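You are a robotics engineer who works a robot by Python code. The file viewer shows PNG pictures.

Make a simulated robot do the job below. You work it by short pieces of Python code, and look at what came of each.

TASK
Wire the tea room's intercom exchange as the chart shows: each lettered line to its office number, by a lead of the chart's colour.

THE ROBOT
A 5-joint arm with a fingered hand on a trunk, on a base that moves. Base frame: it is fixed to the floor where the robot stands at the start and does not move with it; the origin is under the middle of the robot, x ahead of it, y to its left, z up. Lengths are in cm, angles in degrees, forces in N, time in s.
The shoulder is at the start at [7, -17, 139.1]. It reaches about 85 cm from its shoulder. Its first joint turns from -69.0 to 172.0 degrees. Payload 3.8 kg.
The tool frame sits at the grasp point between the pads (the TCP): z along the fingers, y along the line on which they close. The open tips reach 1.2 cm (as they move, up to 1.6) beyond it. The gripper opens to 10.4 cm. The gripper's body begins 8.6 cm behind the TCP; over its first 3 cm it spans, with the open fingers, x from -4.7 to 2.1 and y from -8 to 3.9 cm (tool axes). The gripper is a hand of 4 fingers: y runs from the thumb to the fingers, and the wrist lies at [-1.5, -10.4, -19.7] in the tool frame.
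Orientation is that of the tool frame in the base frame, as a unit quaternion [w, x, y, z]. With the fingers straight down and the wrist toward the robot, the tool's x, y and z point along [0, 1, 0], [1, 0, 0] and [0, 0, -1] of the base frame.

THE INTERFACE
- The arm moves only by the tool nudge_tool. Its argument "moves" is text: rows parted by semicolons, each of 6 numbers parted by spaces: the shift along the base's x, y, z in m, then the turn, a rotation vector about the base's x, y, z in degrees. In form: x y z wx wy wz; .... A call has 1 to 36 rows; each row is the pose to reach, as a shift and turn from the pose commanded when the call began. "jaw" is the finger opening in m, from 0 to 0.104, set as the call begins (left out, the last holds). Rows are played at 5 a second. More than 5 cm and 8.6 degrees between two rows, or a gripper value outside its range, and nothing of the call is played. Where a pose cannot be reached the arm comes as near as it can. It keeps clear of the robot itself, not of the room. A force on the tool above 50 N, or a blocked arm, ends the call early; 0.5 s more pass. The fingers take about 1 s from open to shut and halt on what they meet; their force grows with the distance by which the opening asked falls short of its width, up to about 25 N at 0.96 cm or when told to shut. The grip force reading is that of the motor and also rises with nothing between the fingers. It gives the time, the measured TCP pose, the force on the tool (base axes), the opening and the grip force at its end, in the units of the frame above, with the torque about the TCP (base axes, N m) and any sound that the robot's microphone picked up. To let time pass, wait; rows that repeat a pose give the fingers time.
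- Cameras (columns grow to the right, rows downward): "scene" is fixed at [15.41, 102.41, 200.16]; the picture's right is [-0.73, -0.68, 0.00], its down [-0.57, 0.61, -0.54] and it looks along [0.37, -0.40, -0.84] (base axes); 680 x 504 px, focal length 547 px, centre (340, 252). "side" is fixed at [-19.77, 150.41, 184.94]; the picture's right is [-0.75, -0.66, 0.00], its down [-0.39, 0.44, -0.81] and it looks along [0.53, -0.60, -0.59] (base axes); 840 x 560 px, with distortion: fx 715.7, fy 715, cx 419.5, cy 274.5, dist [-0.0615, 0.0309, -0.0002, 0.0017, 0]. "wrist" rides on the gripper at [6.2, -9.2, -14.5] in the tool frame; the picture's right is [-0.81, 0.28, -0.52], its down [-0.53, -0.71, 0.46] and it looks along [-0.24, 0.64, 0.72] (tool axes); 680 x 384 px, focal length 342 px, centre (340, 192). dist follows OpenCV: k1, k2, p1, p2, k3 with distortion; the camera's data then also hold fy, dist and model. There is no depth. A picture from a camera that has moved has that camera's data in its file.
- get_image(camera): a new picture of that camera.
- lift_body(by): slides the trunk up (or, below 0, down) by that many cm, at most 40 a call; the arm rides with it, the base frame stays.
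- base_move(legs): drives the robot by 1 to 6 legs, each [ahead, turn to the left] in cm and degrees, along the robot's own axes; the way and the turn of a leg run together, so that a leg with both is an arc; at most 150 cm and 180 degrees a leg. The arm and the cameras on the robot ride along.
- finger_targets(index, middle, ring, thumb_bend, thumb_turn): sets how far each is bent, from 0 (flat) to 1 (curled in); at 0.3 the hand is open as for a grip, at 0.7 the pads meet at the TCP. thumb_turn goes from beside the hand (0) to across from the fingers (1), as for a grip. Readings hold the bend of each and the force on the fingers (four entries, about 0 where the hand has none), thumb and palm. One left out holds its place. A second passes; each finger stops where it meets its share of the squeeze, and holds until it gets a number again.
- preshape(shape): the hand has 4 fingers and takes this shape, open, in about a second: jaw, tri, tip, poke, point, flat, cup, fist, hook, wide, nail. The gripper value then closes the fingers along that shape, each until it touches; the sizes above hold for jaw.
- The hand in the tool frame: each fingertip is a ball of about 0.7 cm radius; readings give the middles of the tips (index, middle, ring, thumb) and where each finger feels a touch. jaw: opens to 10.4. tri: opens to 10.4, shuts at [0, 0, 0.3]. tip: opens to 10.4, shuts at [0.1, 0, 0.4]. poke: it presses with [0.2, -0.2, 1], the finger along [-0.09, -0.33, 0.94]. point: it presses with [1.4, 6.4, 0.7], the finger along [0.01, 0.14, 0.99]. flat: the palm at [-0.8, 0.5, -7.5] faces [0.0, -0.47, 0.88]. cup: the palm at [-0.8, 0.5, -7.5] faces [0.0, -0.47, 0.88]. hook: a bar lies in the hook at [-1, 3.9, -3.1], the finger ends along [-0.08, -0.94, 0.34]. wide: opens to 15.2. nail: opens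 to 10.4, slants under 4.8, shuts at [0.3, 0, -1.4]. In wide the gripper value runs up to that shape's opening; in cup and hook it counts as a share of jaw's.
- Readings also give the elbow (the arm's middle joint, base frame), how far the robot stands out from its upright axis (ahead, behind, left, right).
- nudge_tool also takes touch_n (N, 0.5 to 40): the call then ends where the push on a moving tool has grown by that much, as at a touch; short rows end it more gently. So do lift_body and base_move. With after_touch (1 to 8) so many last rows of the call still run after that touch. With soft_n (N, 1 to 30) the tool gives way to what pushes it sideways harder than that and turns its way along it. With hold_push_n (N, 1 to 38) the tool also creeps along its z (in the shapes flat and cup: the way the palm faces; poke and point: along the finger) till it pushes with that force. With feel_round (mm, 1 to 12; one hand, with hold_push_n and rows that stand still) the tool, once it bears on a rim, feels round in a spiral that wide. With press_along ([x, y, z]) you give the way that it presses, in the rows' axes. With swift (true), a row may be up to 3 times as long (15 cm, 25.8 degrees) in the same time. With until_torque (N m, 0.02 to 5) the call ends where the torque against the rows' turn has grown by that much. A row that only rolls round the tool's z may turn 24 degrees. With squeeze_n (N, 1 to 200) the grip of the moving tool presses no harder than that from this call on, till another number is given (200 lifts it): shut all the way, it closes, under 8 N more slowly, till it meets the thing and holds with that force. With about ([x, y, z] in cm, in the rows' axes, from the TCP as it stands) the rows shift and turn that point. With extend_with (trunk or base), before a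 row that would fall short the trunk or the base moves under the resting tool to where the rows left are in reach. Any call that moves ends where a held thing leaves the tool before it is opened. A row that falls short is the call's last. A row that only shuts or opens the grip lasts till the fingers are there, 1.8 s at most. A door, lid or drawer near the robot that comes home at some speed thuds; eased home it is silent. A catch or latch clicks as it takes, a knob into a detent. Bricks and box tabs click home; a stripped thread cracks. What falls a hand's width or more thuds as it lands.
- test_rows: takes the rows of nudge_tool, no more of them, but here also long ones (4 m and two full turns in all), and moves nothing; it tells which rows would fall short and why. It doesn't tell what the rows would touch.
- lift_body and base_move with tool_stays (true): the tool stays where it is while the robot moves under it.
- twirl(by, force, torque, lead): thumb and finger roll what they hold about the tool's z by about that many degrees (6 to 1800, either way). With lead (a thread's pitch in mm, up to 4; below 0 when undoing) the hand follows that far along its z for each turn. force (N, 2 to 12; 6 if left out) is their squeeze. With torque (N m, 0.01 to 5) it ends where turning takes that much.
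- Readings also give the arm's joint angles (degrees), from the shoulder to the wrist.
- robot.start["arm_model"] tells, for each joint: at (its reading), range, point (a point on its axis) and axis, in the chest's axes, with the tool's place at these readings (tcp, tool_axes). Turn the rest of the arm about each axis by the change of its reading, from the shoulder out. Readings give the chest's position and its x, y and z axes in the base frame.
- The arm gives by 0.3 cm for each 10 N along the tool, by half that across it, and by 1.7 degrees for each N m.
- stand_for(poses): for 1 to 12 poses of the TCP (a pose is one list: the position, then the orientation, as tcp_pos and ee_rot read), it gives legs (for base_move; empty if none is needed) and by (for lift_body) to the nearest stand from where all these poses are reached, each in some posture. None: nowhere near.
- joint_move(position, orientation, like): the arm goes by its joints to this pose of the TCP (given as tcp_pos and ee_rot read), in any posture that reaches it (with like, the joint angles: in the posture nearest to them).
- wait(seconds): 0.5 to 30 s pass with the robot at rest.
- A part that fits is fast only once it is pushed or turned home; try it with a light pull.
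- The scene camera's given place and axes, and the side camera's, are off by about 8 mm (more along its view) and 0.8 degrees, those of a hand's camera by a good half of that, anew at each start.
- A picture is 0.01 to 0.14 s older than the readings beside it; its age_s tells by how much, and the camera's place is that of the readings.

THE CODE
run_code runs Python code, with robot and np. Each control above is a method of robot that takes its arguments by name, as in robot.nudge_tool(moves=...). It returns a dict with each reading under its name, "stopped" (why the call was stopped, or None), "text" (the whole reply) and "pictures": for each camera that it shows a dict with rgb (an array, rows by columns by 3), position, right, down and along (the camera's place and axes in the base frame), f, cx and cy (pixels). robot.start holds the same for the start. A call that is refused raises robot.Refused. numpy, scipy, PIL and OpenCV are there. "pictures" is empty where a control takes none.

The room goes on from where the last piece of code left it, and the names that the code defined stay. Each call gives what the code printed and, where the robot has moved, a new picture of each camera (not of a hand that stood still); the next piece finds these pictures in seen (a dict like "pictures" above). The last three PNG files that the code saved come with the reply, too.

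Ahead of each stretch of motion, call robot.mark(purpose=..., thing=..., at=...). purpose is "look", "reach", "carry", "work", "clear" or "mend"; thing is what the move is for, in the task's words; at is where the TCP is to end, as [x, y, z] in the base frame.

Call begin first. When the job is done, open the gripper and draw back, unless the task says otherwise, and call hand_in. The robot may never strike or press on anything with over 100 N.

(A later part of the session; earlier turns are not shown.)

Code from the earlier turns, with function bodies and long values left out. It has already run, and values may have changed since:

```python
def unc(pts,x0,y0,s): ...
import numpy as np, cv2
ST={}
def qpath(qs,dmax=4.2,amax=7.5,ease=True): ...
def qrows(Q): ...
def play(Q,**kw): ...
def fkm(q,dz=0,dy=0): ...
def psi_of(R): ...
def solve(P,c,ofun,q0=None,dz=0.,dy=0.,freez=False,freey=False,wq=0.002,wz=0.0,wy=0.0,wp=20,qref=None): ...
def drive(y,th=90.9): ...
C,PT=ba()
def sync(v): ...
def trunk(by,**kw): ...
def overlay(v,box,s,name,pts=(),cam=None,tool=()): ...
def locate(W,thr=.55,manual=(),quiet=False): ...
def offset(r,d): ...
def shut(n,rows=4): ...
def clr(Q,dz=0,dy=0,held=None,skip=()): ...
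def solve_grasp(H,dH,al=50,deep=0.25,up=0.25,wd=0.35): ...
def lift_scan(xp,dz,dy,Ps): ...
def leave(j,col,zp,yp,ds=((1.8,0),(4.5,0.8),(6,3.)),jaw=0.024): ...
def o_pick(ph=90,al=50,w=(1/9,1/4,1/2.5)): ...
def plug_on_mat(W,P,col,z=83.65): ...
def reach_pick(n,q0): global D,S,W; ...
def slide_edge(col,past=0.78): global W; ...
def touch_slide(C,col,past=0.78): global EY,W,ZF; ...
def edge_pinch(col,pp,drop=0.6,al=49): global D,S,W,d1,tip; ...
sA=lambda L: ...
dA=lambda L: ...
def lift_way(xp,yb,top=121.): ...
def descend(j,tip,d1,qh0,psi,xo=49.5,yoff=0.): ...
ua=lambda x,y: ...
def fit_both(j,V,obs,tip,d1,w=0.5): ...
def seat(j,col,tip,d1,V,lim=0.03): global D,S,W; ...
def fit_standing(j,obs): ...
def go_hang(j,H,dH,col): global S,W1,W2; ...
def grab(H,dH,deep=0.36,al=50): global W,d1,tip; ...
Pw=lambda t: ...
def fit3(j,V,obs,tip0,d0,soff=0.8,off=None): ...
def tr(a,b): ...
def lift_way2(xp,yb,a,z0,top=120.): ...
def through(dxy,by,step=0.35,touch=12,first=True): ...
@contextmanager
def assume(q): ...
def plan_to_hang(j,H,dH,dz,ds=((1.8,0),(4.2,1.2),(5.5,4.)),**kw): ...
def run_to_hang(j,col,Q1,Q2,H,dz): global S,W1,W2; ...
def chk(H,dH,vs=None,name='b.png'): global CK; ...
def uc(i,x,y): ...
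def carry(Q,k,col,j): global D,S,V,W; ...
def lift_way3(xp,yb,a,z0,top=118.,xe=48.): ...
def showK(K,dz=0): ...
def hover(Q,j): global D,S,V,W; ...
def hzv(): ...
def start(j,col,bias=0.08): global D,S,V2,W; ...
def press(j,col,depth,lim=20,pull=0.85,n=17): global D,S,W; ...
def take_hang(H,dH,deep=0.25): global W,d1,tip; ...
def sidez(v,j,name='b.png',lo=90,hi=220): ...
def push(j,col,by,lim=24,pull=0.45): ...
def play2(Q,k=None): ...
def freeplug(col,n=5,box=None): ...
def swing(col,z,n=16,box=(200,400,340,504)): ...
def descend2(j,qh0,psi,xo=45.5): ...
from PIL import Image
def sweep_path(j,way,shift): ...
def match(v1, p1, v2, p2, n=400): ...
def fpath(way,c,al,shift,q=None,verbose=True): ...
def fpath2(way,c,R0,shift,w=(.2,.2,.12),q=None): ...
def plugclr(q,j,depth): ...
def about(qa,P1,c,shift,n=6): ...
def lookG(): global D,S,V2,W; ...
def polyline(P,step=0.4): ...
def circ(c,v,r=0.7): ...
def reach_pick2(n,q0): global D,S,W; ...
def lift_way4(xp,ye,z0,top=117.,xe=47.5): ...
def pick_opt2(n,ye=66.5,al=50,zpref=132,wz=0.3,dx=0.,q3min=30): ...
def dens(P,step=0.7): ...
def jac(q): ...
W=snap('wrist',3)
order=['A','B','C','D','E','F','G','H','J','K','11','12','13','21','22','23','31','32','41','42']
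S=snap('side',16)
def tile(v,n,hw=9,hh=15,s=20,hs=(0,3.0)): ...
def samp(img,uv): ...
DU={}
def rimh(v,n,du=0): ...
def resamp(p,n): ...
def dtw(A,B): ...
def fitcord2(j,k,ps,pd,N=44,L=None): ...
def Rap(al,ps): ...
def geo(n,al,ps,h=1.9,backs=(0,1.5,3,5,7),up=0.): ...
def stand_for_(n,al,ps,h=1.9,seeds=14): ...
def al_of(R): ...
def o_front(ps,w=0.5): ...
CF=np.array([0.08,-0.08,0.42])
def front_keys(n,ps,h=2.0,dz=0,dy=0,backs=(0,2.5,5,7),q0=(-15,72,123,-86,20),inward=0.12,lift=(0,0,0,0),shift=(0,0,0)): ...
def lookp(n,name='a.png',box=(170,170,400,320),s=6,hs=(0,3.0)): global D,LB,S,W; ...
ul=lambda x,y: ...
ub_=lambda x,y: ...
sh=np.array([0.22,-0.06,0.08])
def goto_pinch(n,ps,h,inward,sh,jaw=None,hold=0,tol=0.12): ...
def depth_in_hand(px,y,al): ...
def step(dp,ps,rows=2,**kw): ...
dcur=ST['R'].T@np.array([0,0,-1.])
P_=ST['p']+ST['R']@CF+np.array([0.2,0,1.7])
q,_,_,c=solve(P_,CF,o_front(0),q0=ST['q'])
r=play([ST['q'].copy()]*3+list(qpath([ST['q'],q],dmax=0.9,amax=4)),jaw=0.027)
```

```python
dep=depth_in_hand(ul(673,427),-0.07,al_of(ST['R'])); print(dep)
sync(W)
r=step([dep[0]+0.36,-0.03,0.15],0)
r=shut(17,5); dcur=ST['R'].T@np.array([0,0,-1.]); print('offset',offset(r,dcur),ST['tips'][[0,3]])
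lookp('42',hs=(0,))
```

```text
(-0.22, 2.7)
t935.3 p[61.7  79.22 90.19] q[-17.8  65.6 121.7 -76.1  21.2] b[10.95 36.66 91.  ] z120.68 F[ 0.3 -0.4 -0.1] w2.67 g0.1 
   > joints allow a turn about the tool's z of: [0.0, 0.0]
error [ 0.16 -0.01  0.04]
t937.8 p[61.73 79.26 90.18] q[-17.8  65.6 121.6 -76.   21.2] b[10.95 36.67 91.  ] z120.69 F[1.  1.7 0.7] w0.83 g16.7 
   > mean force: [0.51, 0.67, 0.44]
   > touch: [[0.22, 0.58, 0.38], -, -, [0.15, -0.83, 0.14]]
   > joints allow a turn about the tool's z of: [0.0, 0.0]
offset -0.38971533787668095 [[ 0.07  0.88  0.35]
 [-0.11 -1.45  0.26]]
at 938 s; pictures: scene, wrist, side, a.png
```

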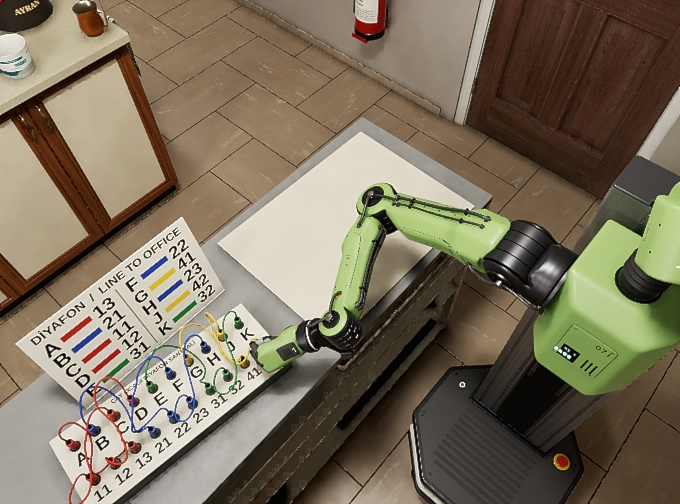

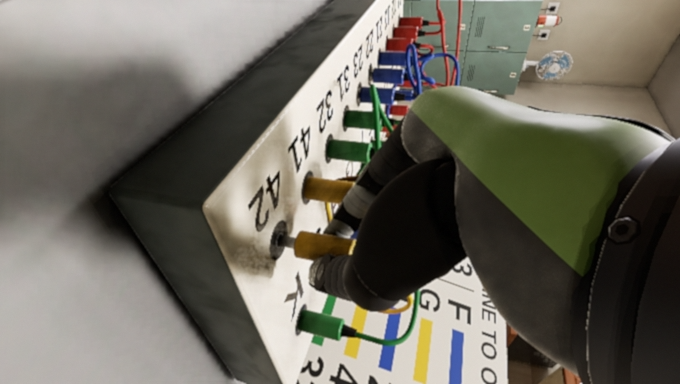

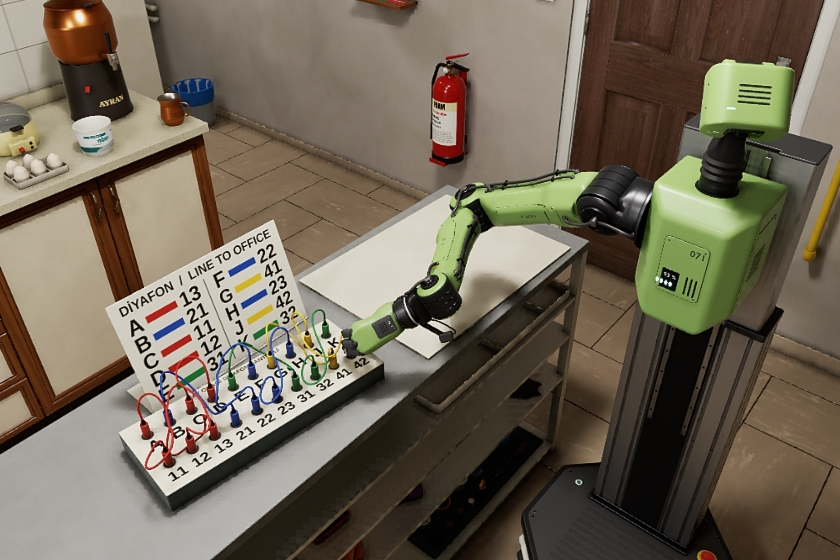

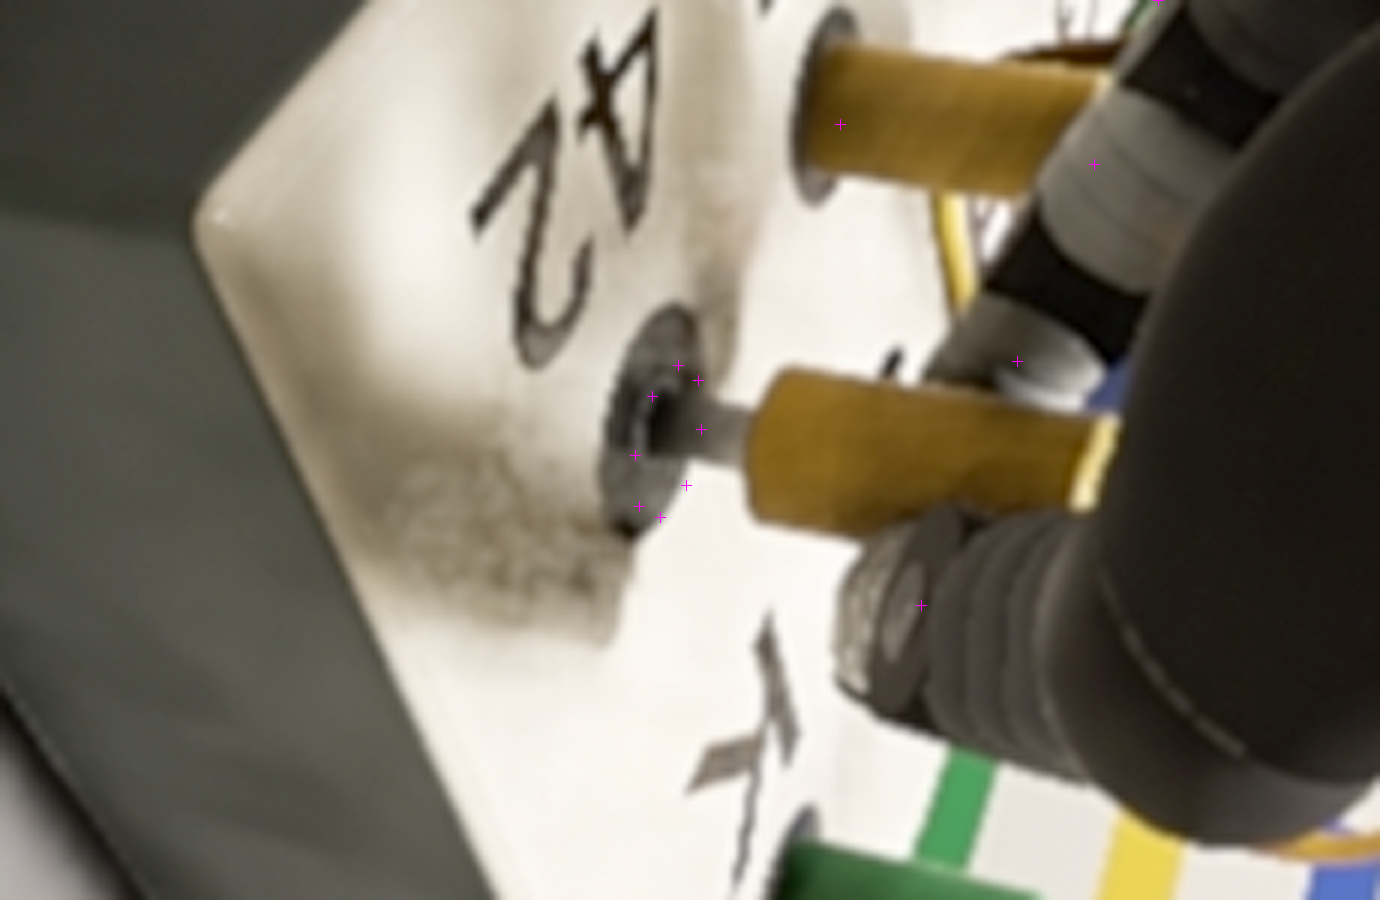

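```python
robot.mark(purpose='mend',thing='yellow plug in 42: press it home afresh',at=[float(v) for v in np.round(ST['p']-[0,0,1.4],1)])
r=trunk(-2.5,touch_n=17); print('offset',offset(r,dcur),ST['tips'][[0,3]])
lookp('42',hs=(0,))
```

```text
t939.9 p[61.75 79.3  88.56] q[-17.8  66.5 122.1 -76.3  21.9] b[10.95 36.66 91.  ] z118.58 F[1.7 0.6 4.4] w0.93 g16.9 STOP: the force on the tool changed by as much as was asked; the commanded pose is now the measured one
   > touch: [[0.18, 0.54, 0.35], -, -, [-0.2, -0.87, 0.01]]
   > heard: snap
   > stopped: the force on the tool changed by as much as was asked; the commanded pose is now the measured one
offset -0.2969759466602751 [[ 0.07  0.88  0.35]
 [-0.35 -1.31  0.12]]
at 940 s; pictures: scene, wrist, side, a.png
```

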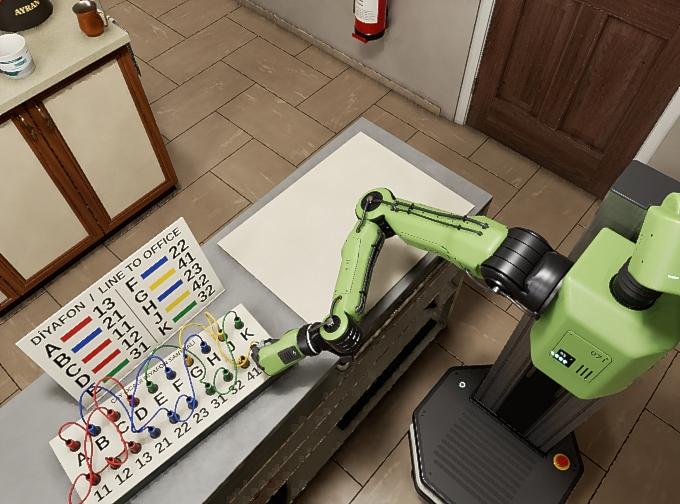

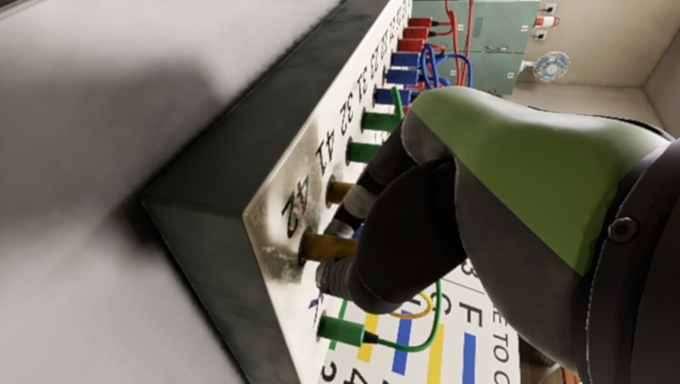

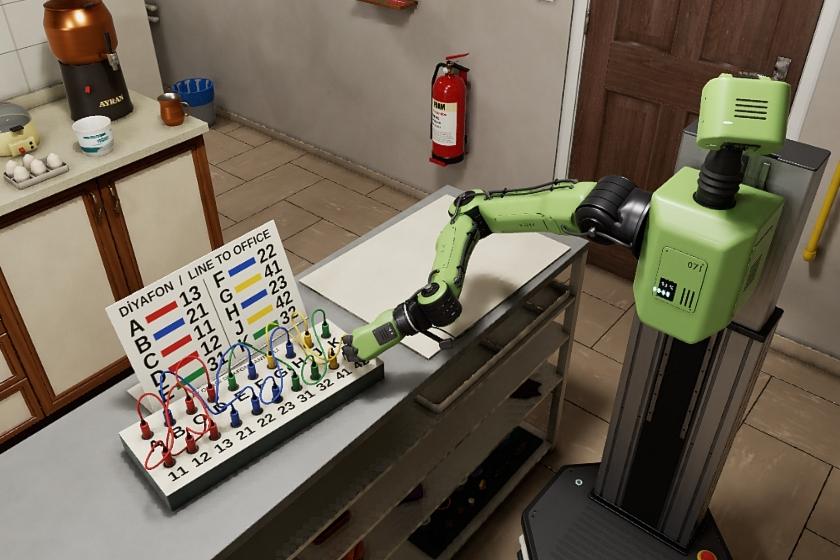

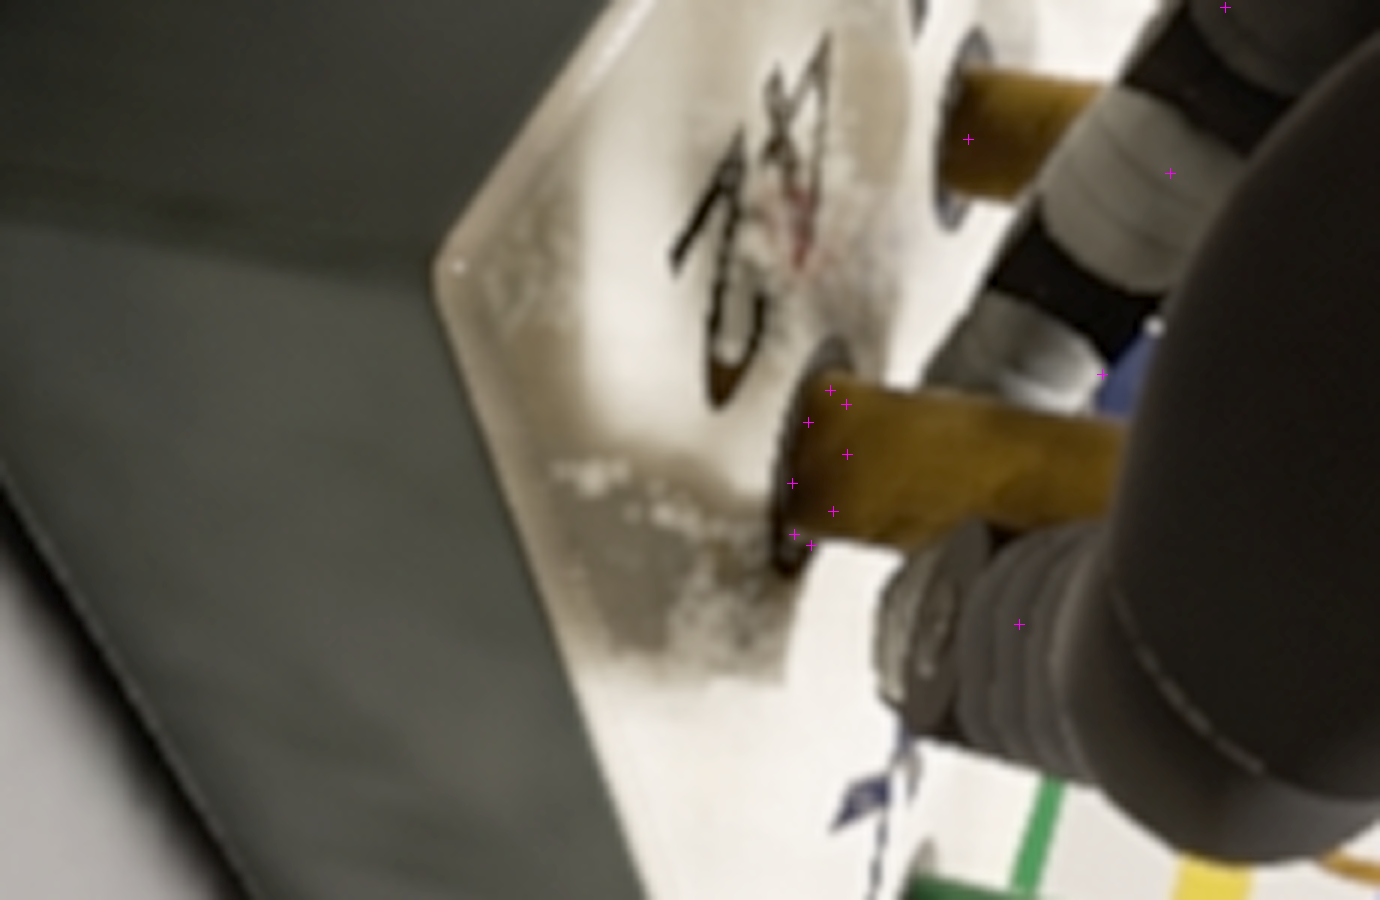

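```python
r=trunk(0.45); print('pull %.1f N'%(-ST['F'][2]))
lookp('42',hs=(0,))
sh=np.array([0.22,-0.1,0.08])
for dy in (17,18.5,20):
    print('dy',dy); k23=front_keys('23',-6,h=2.0,dy=dy,backs=(0,2.5,5,8),lift=(0,0,0,0.6),inward=0.5,shift=sh)
    k22=front_keys('22',-6,h=2.1,dy=dy,dz=-0.6,backs=(0,5,7.5),lift=(0,0,0.6),inward=0.5,shift=sh)
```

```text
t940.5 p[61.77 79.2  88.65] q[-18.   66.6 121.9 -76.2  22.1] b[10.95 36.66 91.  ] z118.94 F[ 0.  -0.8  0.8] w0.85 g16.9 
   > touch: [[0.27, 0.5, 0.33], -, -, [-0.06, -0.87, 0.03]]
pull -0.8 N
dy 17
   [-10.  62. 118. -81.  16.] [64.  96.8 89.1] al 53 psi -6 roll 0.0 c 0.00 {'panel': 2.3, '31': 0.4, '22': 0.5, 'soft': -0.2}
   [ -7.  57. 120. -84.  12.] [61.6 97.1 89.1] al 50 psi -6 roll 0.0 c 0.00 {'panel': 2.4, 'soft': -0.1}
   [ -4.  53. 122. -88.  10.] [59.1 97.3 89.1] al 47 psi -6 roll 0.0 c 0.00 {'panel': 2.5, 'soft': 1.2}
   [ -1.  48. 125. -93.   6.] [56.1 97.6 89.7] al 44 psi -6 roll 0.0 c 0.00 {'soft': 3.4}
   [  3.  53. 110. -80.   3.] [ 64.5 101.3  89.2] al 51 psi -6 roll 0.0 c 0.00 {'panel': 2.5, '21': 0.5, '23': 0.3, 'soft': -0.4}
   [  7.  46. 114. -87.   0.] [ 59.5 101.8  89.2] al 45 psi -6 roll 0.0 c 0.01 {'panel': 2.7, 'soft': 1.1}
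   [  9.  43. 117. -91.  -1.] [ 57.  102.1  89.8] al 43 psi -6 roll 0.0 c 0.00 {'soft': 3.0}
dy 18.5
   [-16.  66. 120. -81.  22.] [64.1 96.8 89.1] al 54 psi -6 roll -0.0 c 0.00 {'panel': 2.3, '31': 0.4, '22': 0.5, 'soft': -0.2}
   [-12.  61. 123. -85.  17.] [61.6 97.1 89.1] al 51 psi -6 roll 0.0 c 0.00 {'panel': 2.4, 'soft': -0.1}
   [ -8.  56. 125. -88.  14.] [59.1 97.3 89.1] al 48 psi -6 roll 0.0 c 0.00 {'panel': 2.5, 'soft': 1.2}
   [ -4.  51. 128. -93.   9.] [56.1 97.6 89.7] al 45 psi -6 roll 0.0 c 0.01 {'soft': 3.4}
   [ -2.  56. 113. -80.   6.] [ 64.5 101.3  89.2] al 52 psi -6 roll 0.0 c 0.00 {'panel': 2.5, '21': 0.5, '23': 0.3, 'soft': -0.4}
   [  3.  48. 117. -87.   3.] [ 59.5 101.8  89.2] al 47 psi -6 roll 0.0 c 0.01 {'panel': 2.6, 'soft': 1.1}
   [  6.  45. 120. -92.   1.] [ 57.1 102.1  89.8] al 44 psi -6 roll 0.0 c 0.00 {'soft': 3.0}
dy 20
   [-22.  72. 122. -81.  29.] [64.1 96.8 89.1] al 54 psi -6 roll -0.0 c 0.00 {'panel': 2.3, '31': 0.4, '22': 0.5, 'soft': -0.2}
   [-17.  66. 125. -85.  23.] [61.6 97.1 89.1] al 52 psi -6 roll 0.0 c 0.01 {'panel': 2.4, 'soft': -0.1}
   [-13.  60. 127. -88.  18.] [59.1 97.3 89.1] al 49 psi -6 roll 0.0 c 0.00 {'panel': 2.5, 'soft': 1.2}
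   [ -8.  54. 131. -94.  13.] [56.1 97.6 89.7] al 46 psi -6 roll 0.0 c 0.01 {'soft': 3.4}
   [ -6.  59. 115. -81.  11.] [ 64.5 101.3  89.2] al 53 psi -6 roll 0.0 c 0.00 {'panel': 2.4, '21': 0.5, '23': 0.4, 'soft': -0.4}
   [ -1.  51. 120. -88.   6.] [ 59.6 101.8  89.2] al 48 psi -6 roll 0.0 c 0.01 {'panel': 2.6, 'soft': 1.1}
   [  3.  47. 122. -92.   3.] [ 57.1 102.1  89.8] al 45 psi -6 roll 0.0 c 0.00 {'soft': 3.0}
at 940 s; pictures: scene, wrist, side, a.png
```

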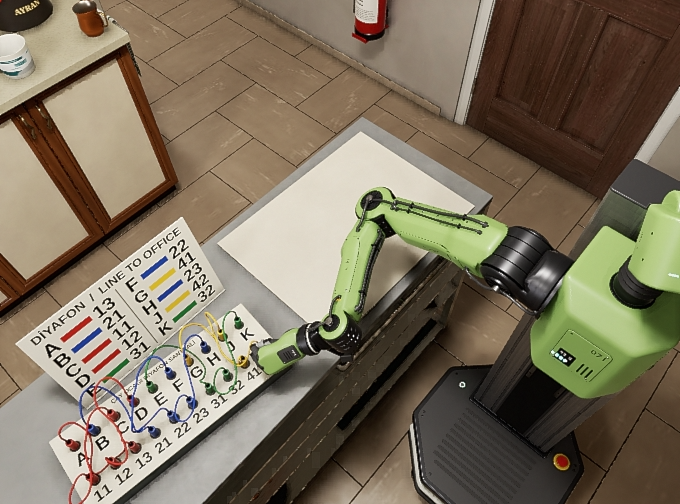

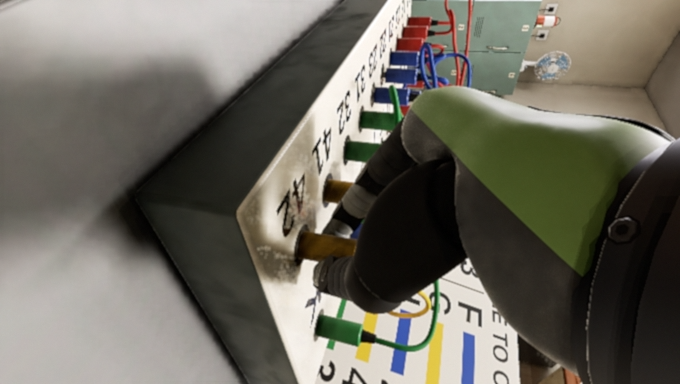

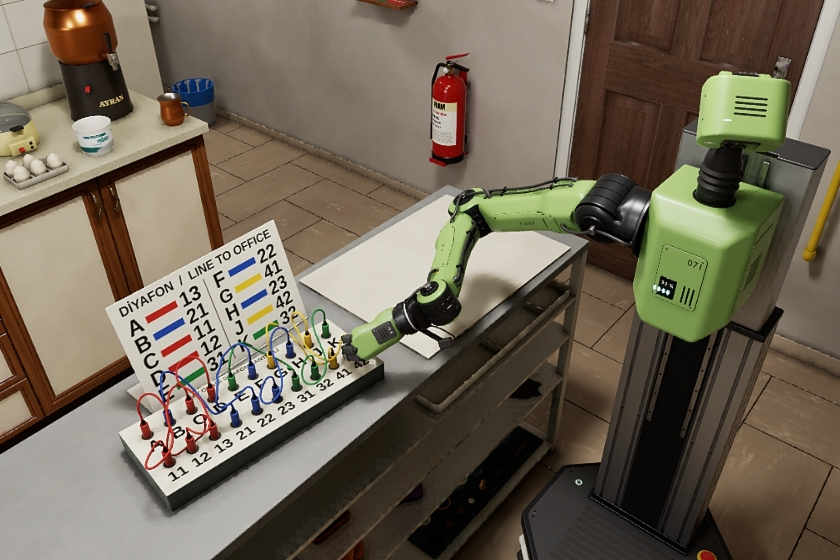

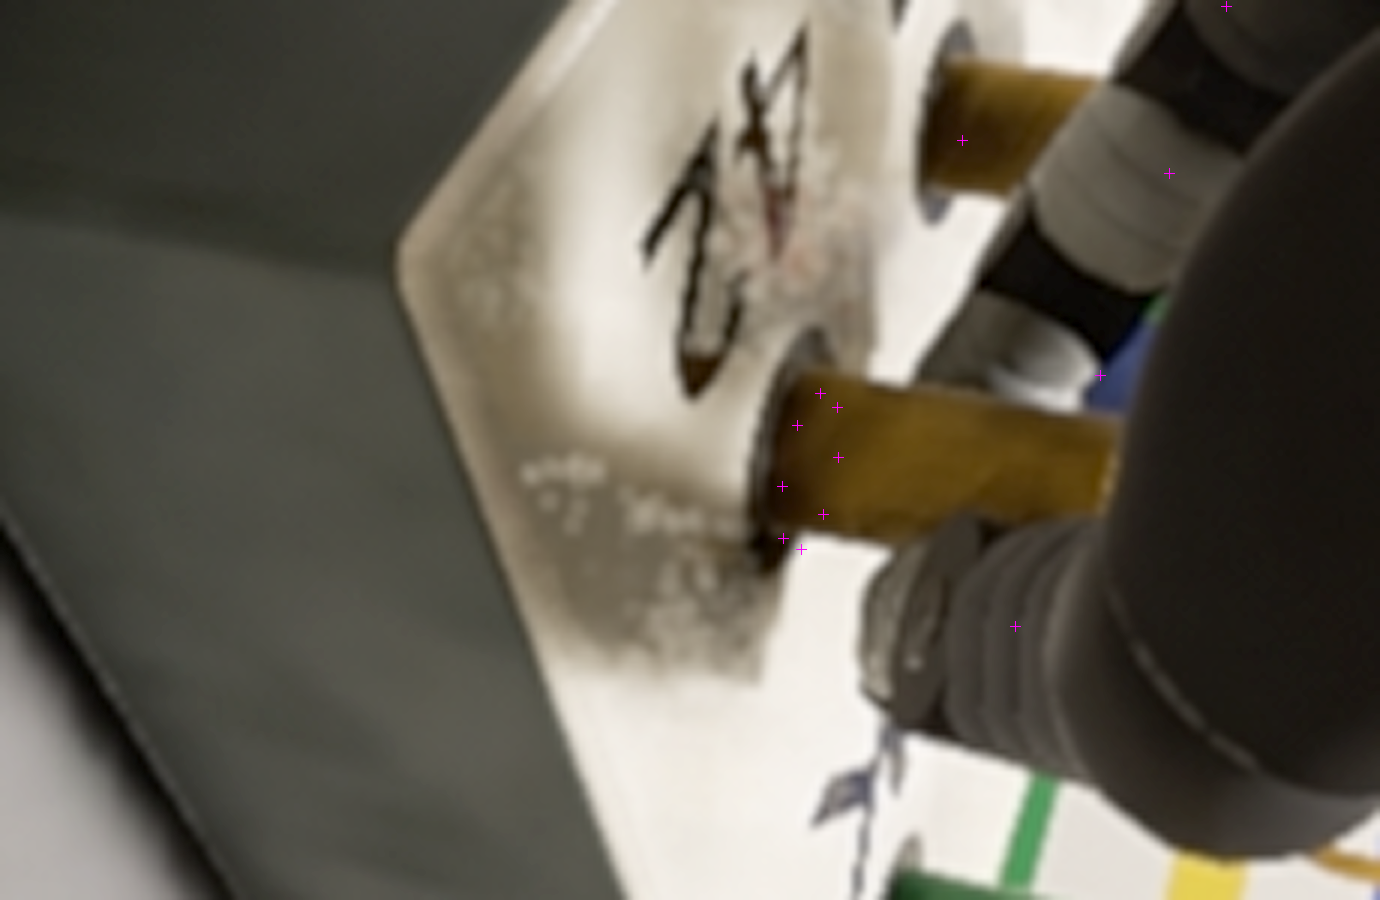

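```python
DY=18.5
k23=front_keys('23',-6,h=2.0,dy=DY,backs=(0,2.5,5,8),lift=(0,0,0,0.8),inward=0.5,shift=sh)
k42=front_keys('42',0,h=2.0,backs=(0,2.5,4.5),lift=(0,0,0.2),inward=0.5,shift=sh,q0=ST['q'])
Qr=qpath([k42[0],k42[1],k42[2],k23[-1]],dmax=2.0)
print('sweep',[ {k:v[0] for k,v in clr([k23[-1]],0,d_).items()} for d_ in np.linspace(0,DY,6)])
assert robot.test_rows(moves=qrows(Qr))['text'].startswith('every row')
r=step([0,0,0.3],0); print('pull %.1f N'%(-ST['F'][2]))
robot.mark(purpose='clear',thing='yellow plug in 42',at=[float(v) for v in np.round(fkm(k23[-1])[0],1)])
r=play([ST['q'].copy()]*2+list(Qr),jaw=0.025); assert not r['stopped']
robot.mark(purpose='mend',thing='blue plug in 23, standing 2 mm proud: go to press it home',at=[float(v) for v in np.round(fkm(k23[0],0,DY)[0],1)])
drive(ST['b'][1]+DY)
lookp('23',box=(150,120,430,384),s=5)
print('42 rim',np.round(rimh(S,'42',DU['42']),2),'41',np.round(rimh(S,'41',DU['41']),2))
```

```text
[-16.  66. 120. -81.  22.] [64.1 96.8 89.1] al 54 psi -6 roll -0.0 c 0.00 {'panel': 2.3, '31': 0.4, '22': 0.5, 'soft': -0.2}
   [-12.  61. 123. -85.  17.] [61.6 97.1 89.1] al 51 psi -6 roll 0.0 c 0.00 {'panel': 2.4, 'soft': -0.1}
   [ -8.  56. 125. -88.  14.] [59.1 97.3 89.1] al 48 psi -6 roll 0.0 c 0.00 {'panel': 2.5, 'soft': 1.2}
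   [ -4.  51. 128. -94.   9.] [56.1 97.6 89.9] al 45 psi -6 roll 0.0 c 0.01 {'soft': 3.3}
   [-18.  67. 123. -78.  21.] [61.9 79.  89.1] al 53 psi 0 roll 0.0 c 0.00 {'panel': 2.3, '41': 0.6, 'soft': 0.7}
   [-14.  62. 126. -82.  16.] [59.4 79.  89.1] al 51 psi 0 roll 0.0 c 0.00 {'panel': 2.4, 'soft': 2.5}
   [-11.  57. 128. -85.  13.] [57.4 79.  89.3] al 49 psi 0 roll 0.0 c 0.00 {'panel': 2.6, 'soft': 3.9}
sweep [{'panel': 3.5}, {'panel': 3.6, 'soft': 3.5}, {'panel': 3.8, 'soft': 1.8}, {'soft': 2.2}, {'soft': 2.6}, {'soft': 3.3}]
t941.2 p[61.84 79.39 88.91] q[-17.1  65.8 122.  -77.1  20.1] b[10.95 36.66 91.  ] z118.93 F[-0.6 -1.7 -3.5] w0.85 g17.5 
   > touch: [[0.34, 0.51, 0.33], -, -, [0.13, -0.91, 0.06]]
   > joints allow a turn about the tool's z of: [0.0, 0.0]
error [ 0.07  0.19 -0.04]
pull 3.5 N
t944.3 p[55.86 79.25 90.38] q[ -4.   50.6 128.4 -93.6   9.1] b[10.95 36.66 91.  ] z118.91 F[-0.4 -0.3  0.3] w2.70 g0.1 
   > joints allow a turn about the tool's z of: [0.0, 0.0]
t946.0 p[55.73 97.75 90.55] q[ -3.9  50.7 128.4 -93.7   9.1] b[10.23 55.32 90.9 ] z119.01 F[0.7 0.  0.2] w2.70 g0.1 
42 rim [3.05 3.27] 41 [2.85 3.35]
at 946 s; pictures: scene, wrist, side, a.png
```

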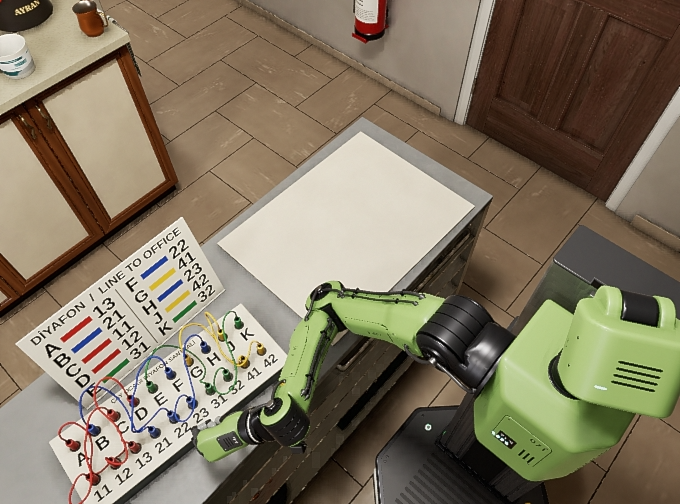

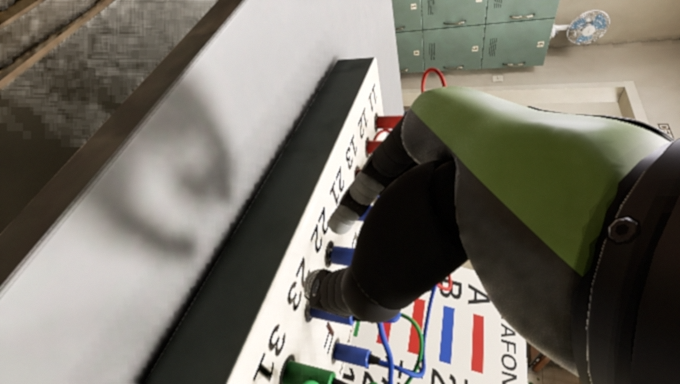

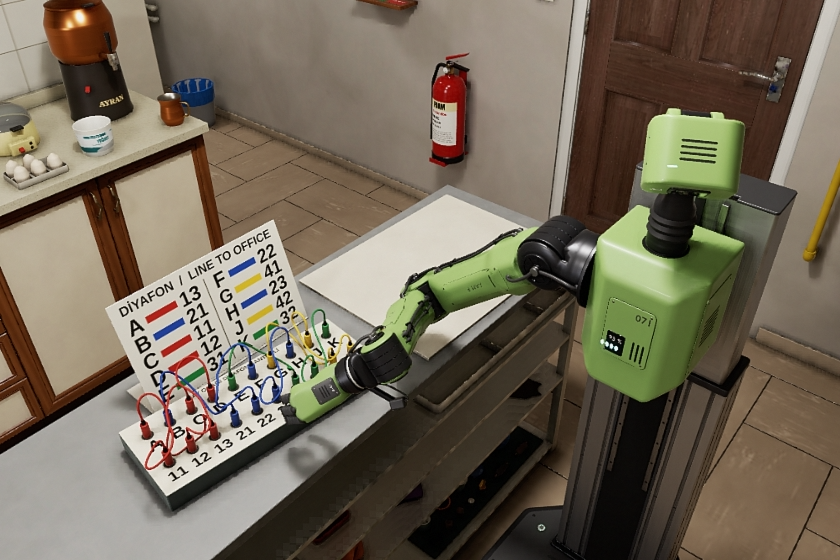

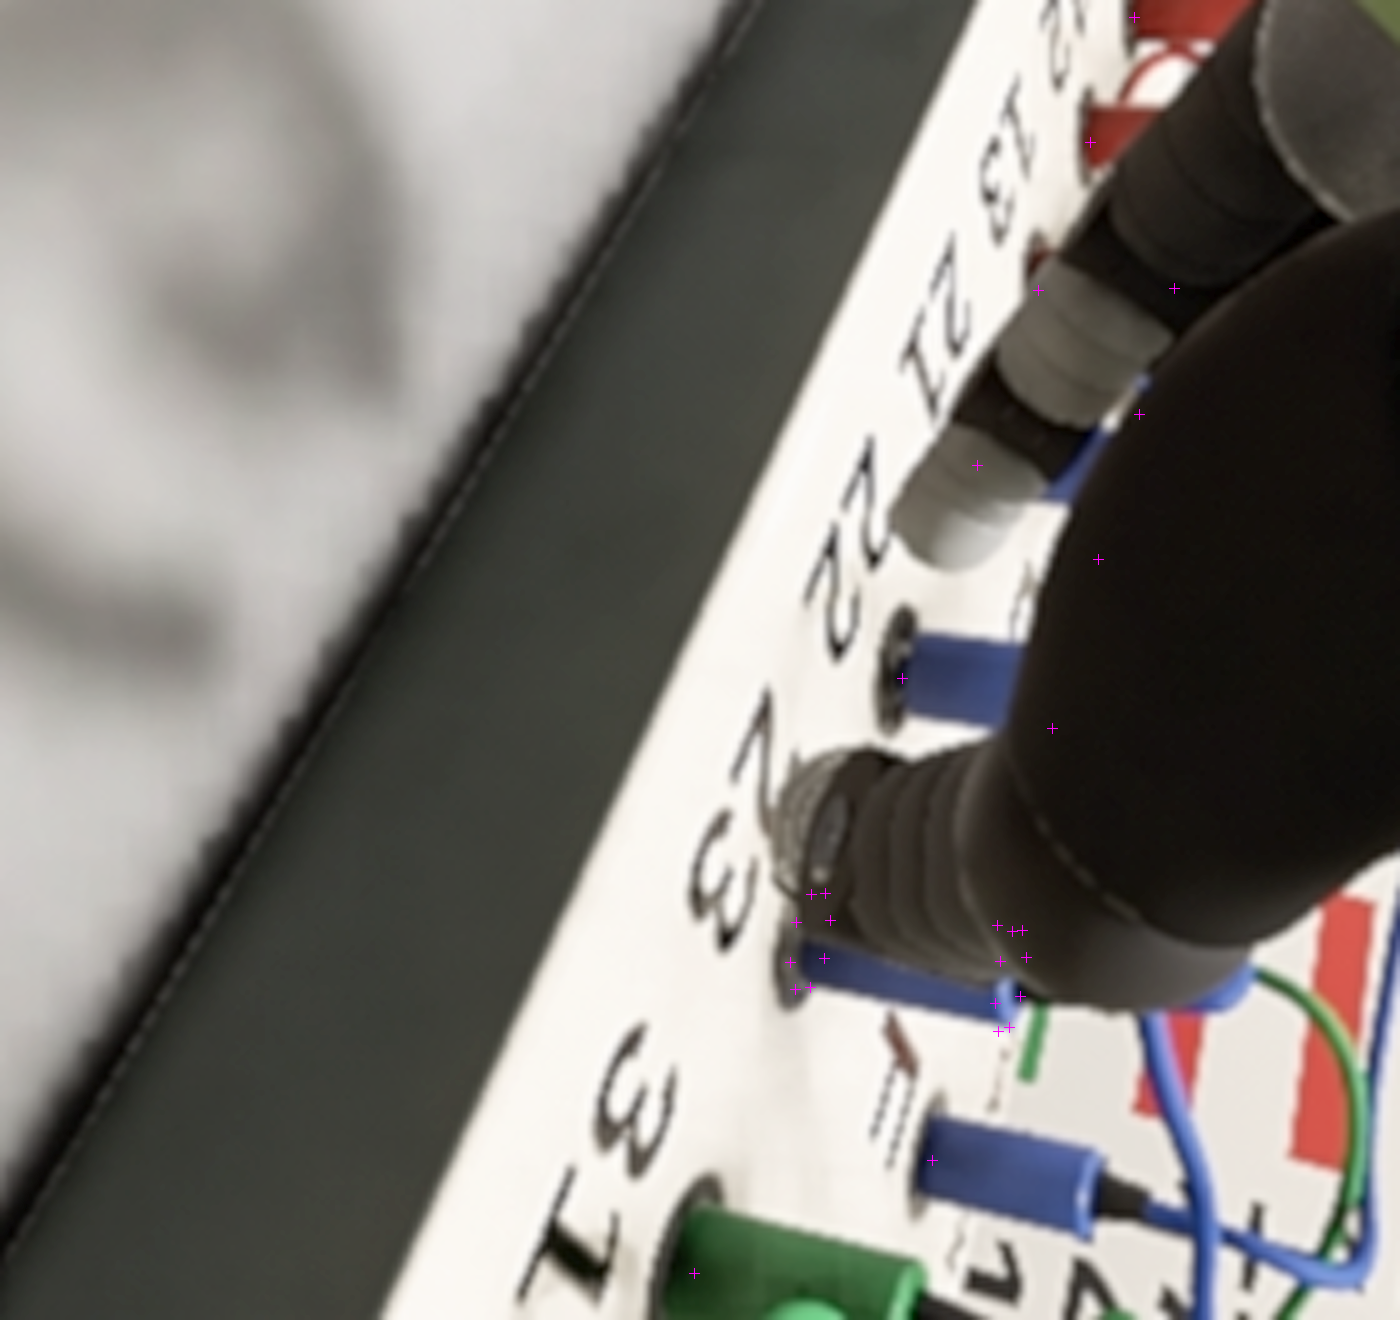

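```python
V=locate(W,manual=[('22',ul(897,669)),('F',ul(927,1156)),('12',ul(1087,136)),('31',ul(688,1264))])
print(ST['tips'][[0,3]])
sh=0.6*V['shift'][:3]+0.4*np.array([0.22,-0.1,0.08]); print(sh); sync(W)
k23=front_keys('23',-6,h=2.0,backs=(0,2.5,5),lift=(0,-0.1,-0.1),inward=0.45,shift=sh,q0=ST['q'])
Q=qpath([ST['q'],k23[2],k23[1],k23[0]],dmax=1.0,amax=4)
assert robot.test_rows(moves=qrows(Q))['text'].startswith('every row')
r=play(Q,touch_n=4)
print('pinch rel',ST['p']+ST['R']@CF+sh-PT['23'],al_of(ST['R']),psi_of(ST['R']))
lookp('23')
```

```text
shift [ 0.14 -0.07  0.05  0.01 -0.04  0.06] res [ 0.3  0.3  0.1 -0.5 -0.1  0.  -0.1  0.2]
[[-0.01  2.06  0.45]
 [-0.05 -2.06  0.18]]
[ 0.17 -0.08  0.06]
   [-15.  65. 120. -81.  21.] [63.7 96.8 89.1] al 53 psi -6 roll -0.0 c 0.00 {'panel': 2.3, '31': 0.4, '22': 0.5, 'soft': -0.2}
   [-12.  60. 123. -85.  17.] [61.3 97.1 89. ] al 51 psi -6 roll 0.0 c 0.00 {'panel': 2.3, 'soft': -0.1}
   [ -8.  55. 125. -88.  13.] [58.8 97.3 89. ] al 48 psi -6 roll 0.0 c 0.00 {'panel': 2.4, 'soft': 1.3}
t949.6 p[63.29 97.15 89.4 ] q[-15.1  65.2 120.2 -81.1  20.7] b[10.23 55.31 90.9 ] z118.95 F[ 0.3  0.3 -0.2] w2.63 g0.2 
   > joints allow a turn about the tool's z of: [0.0, 0.0]
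pinch rel [0.27 0.2  2.01] 53.189274335284765 -5.958137649844016
at 950 s; pictures: scene, wrist, side, a.png
```

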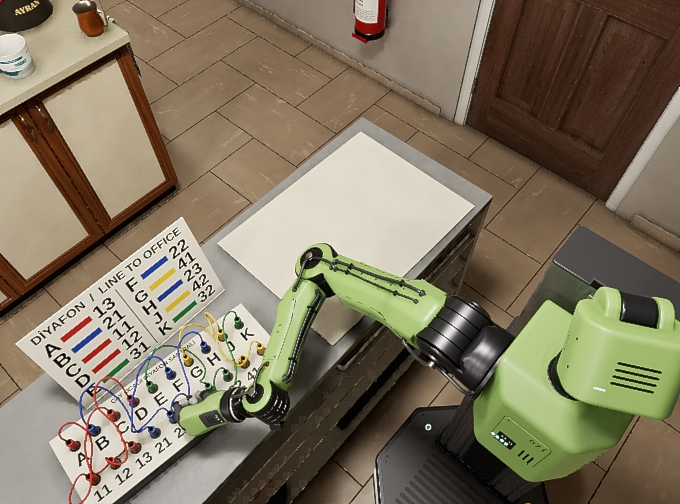

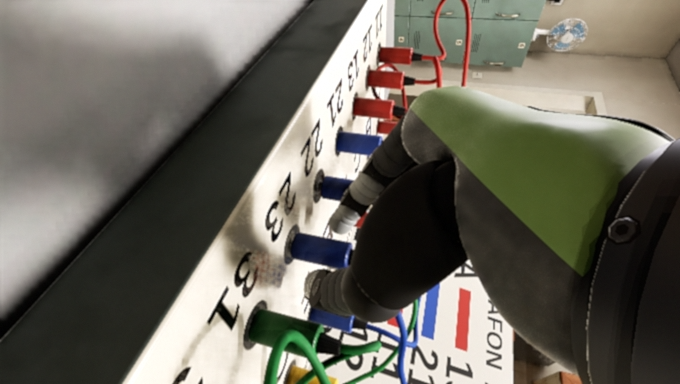

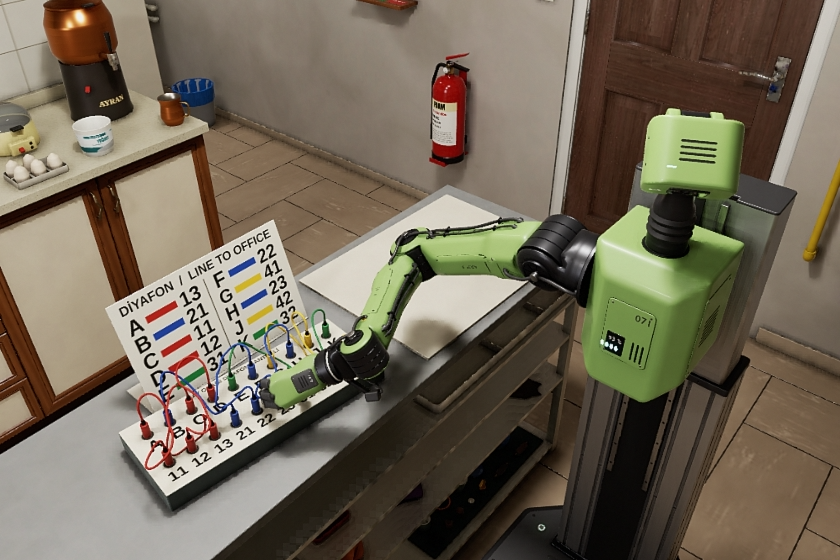

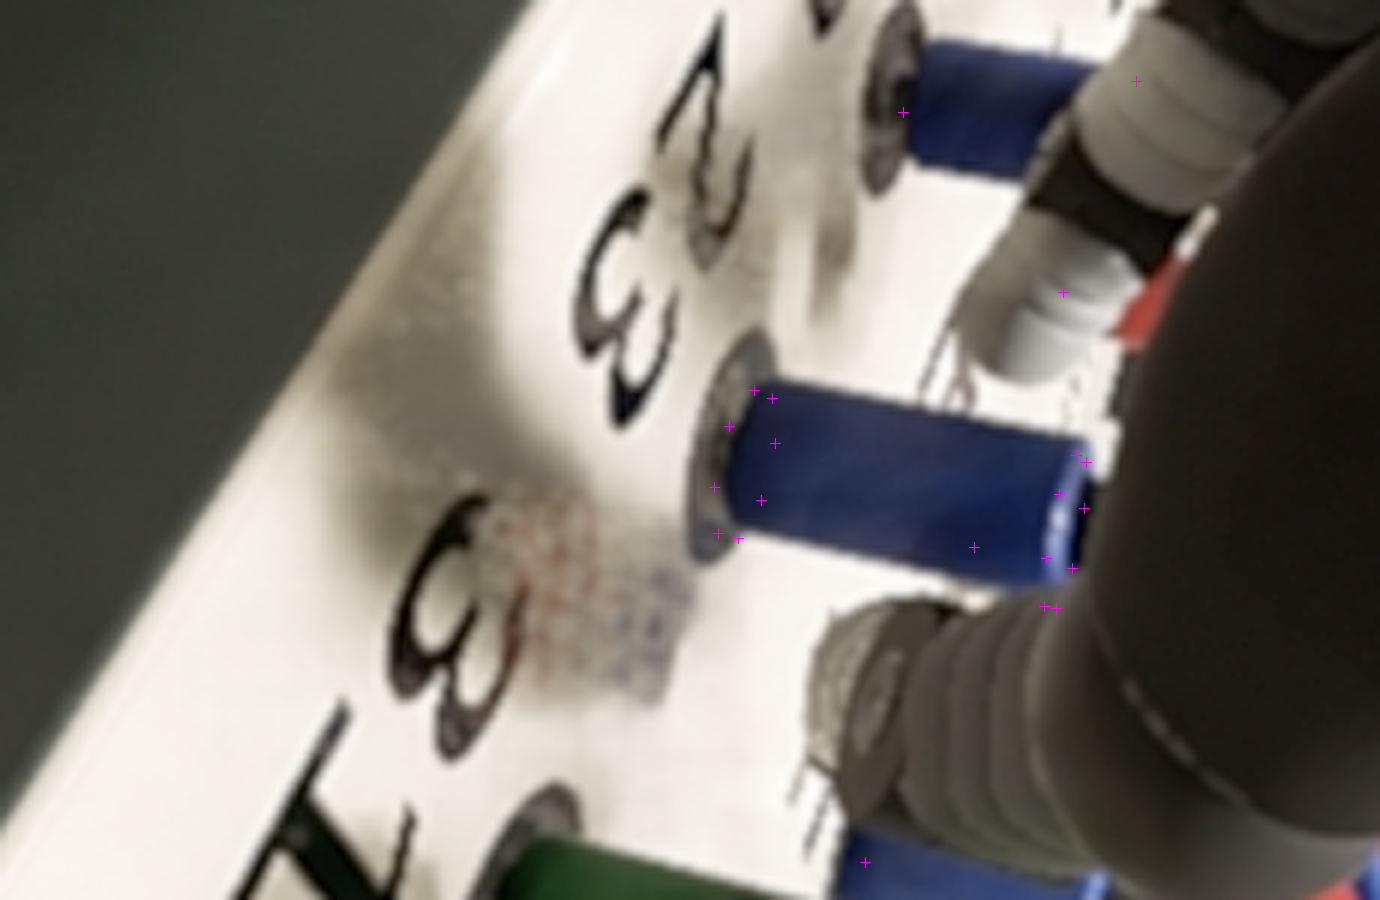

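```python
print(depth_in_hand(ul(733,445),-0.3,al_of(ST['R'])),depth_in_hand(ul(733,445),-0.15,al_of(ST['R'])))
Image.fromarray((255*(overlay(W,(230,40,430,360),5,None,pts=np.array([PT[m] for m in order]))/255.)**0.75).astype('uint8')).save('b.png')
```

```text
(-0.43, 1.96) (-0.18, 2.06)
at 950 s; pictures: b.png
```

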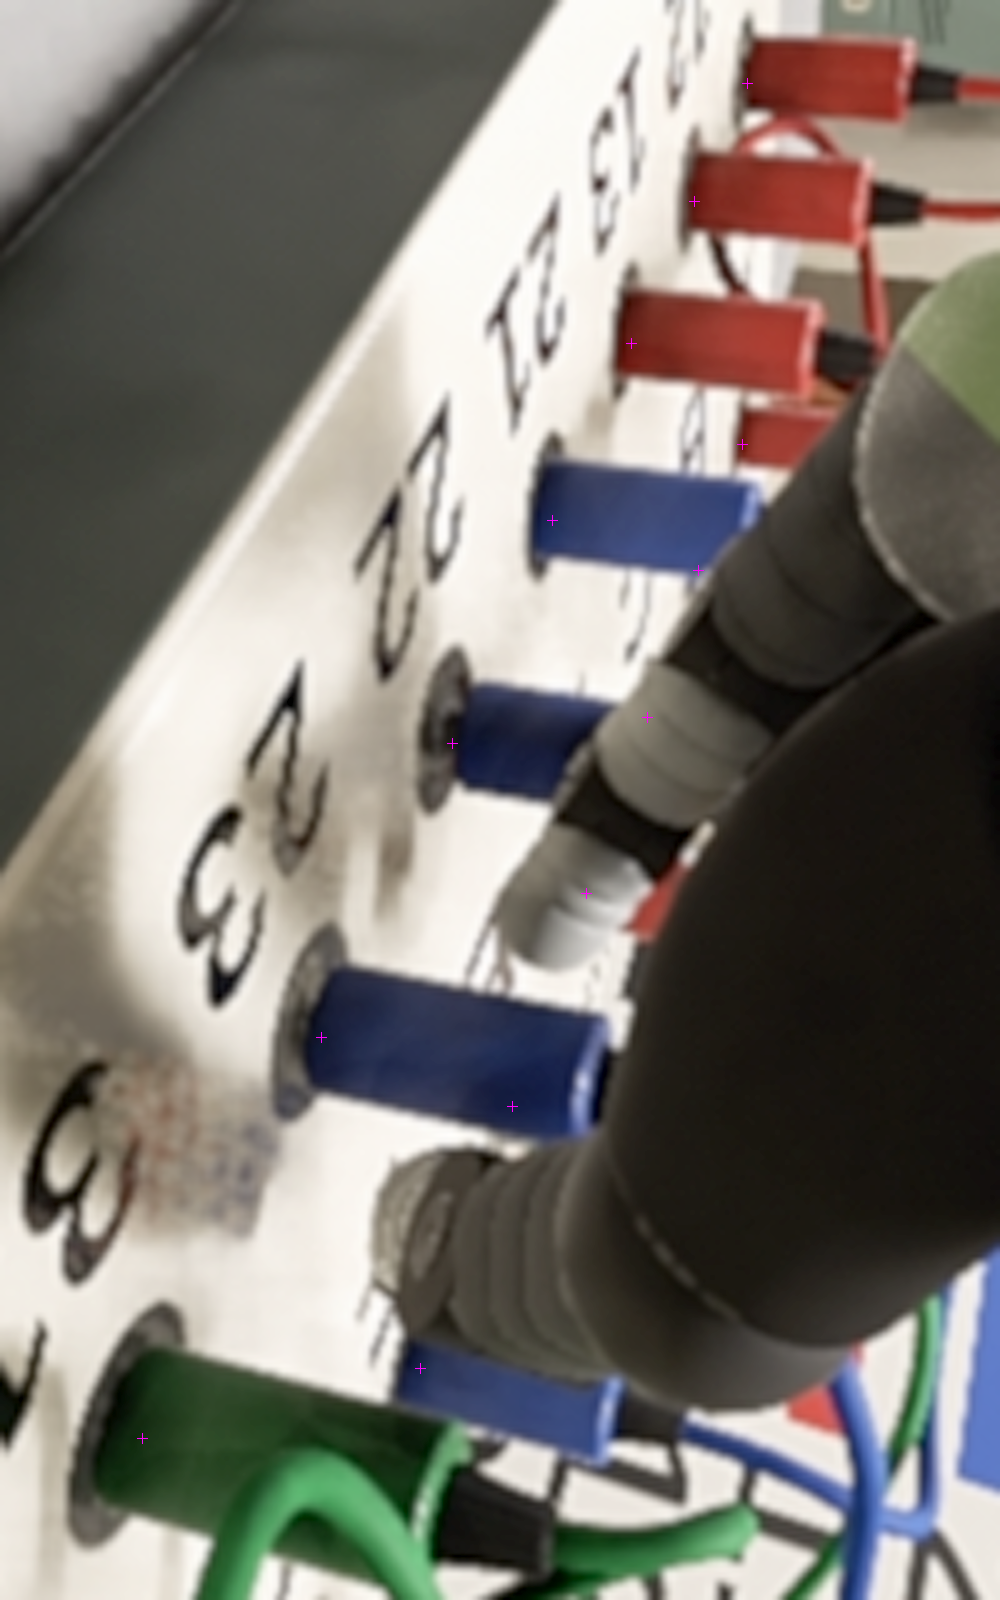

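```python
uB=lambda x,y: unc([(x,y)],230,40,5)[0]
V=locate(W,manual=[('31',uB(127,1425)),('23',uB(310,1022)),('22',uB(444,730)),('21',uB(545,507)),('13',uB(624,333)),('12',uB(689,192))])
def plug_in_tool(V,n):
    X=V['tR'].T@(PT[n]-V['tp']); d=V['tR'].T@np.array([0,0,-1.]); nn=np.array([-d[2],0,d[0]]); w=X-np.array([0.08,0,0.42])
    s_=w@d; Xp=X-s_*d
    return float(w@nn),float(Xp[1]),float(s_)
dep,lat,hh=plug_in_tool(V,'23'); print('depth %.2f lateral %.2f height %.2f'%(dep,lat,hh))
sync(W); ps=psi_of(ST['R']); hz=hzv(); ty=ST['R'][:,1]
dp=(dep+0.35)*hz+(lat+0.1)*ty*0.7; print(dp)
if np.linalg.norm(dp)>0.12: r=step(dp,-6)
r=shut(17,5); dcur=ST['R'].T@np.array([0,0,-1.]); print('offset',offset(r,dcur),ST['tips'][[0,3]])
lookp('23',hs=(0,))
```

```text
shift [ 0.19 -0.04  0.1  -0.02 -0.01  0.09] res [ 0.1 -0.2  0.1  0.3 -0.2  0.1 -0.1  0.2  0.2 -0.1 -0.  -0.3]
depth -0.38 lateral -0.30 height 1.97
[-0.04 -0.14  0.  ]
t950.4 p[63.31 96.9  89.33] q[-15.3  65.3 120.4 -81.5  21.1] b[10.23 55.31 90.9 ] z118.95 F[-0.6  0.1  0.7] w2.90 g0.1 
   > joints allow a turn about the tool's z of: [0.0, 0.0]
error [-0.04 -0.06  0.  ]
t952.3 p[63.32 96.92 89.32] q[-15.3  65.4 120.4 -81.5  21.1] b[10.23 55.31 90.9 ] z118.95 F[ 0.2 -0.2  0.1] w0.62 g16.6 
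   > mean force: [0.0, 0.13, 0.33]
   > touch: [[0.1, 0.64, 0.43], -, -, [0.05, -0.73, 0.11]]
   > joints allow a turn about the tool's z of: [0.0, 0.0]
offset -0.2399990451517117 [[ 0.06  1.03  0.38]
 [-0.03 -1.19  0.32]]
at 952 s; pictures: scene, wrist, side, a.png
```

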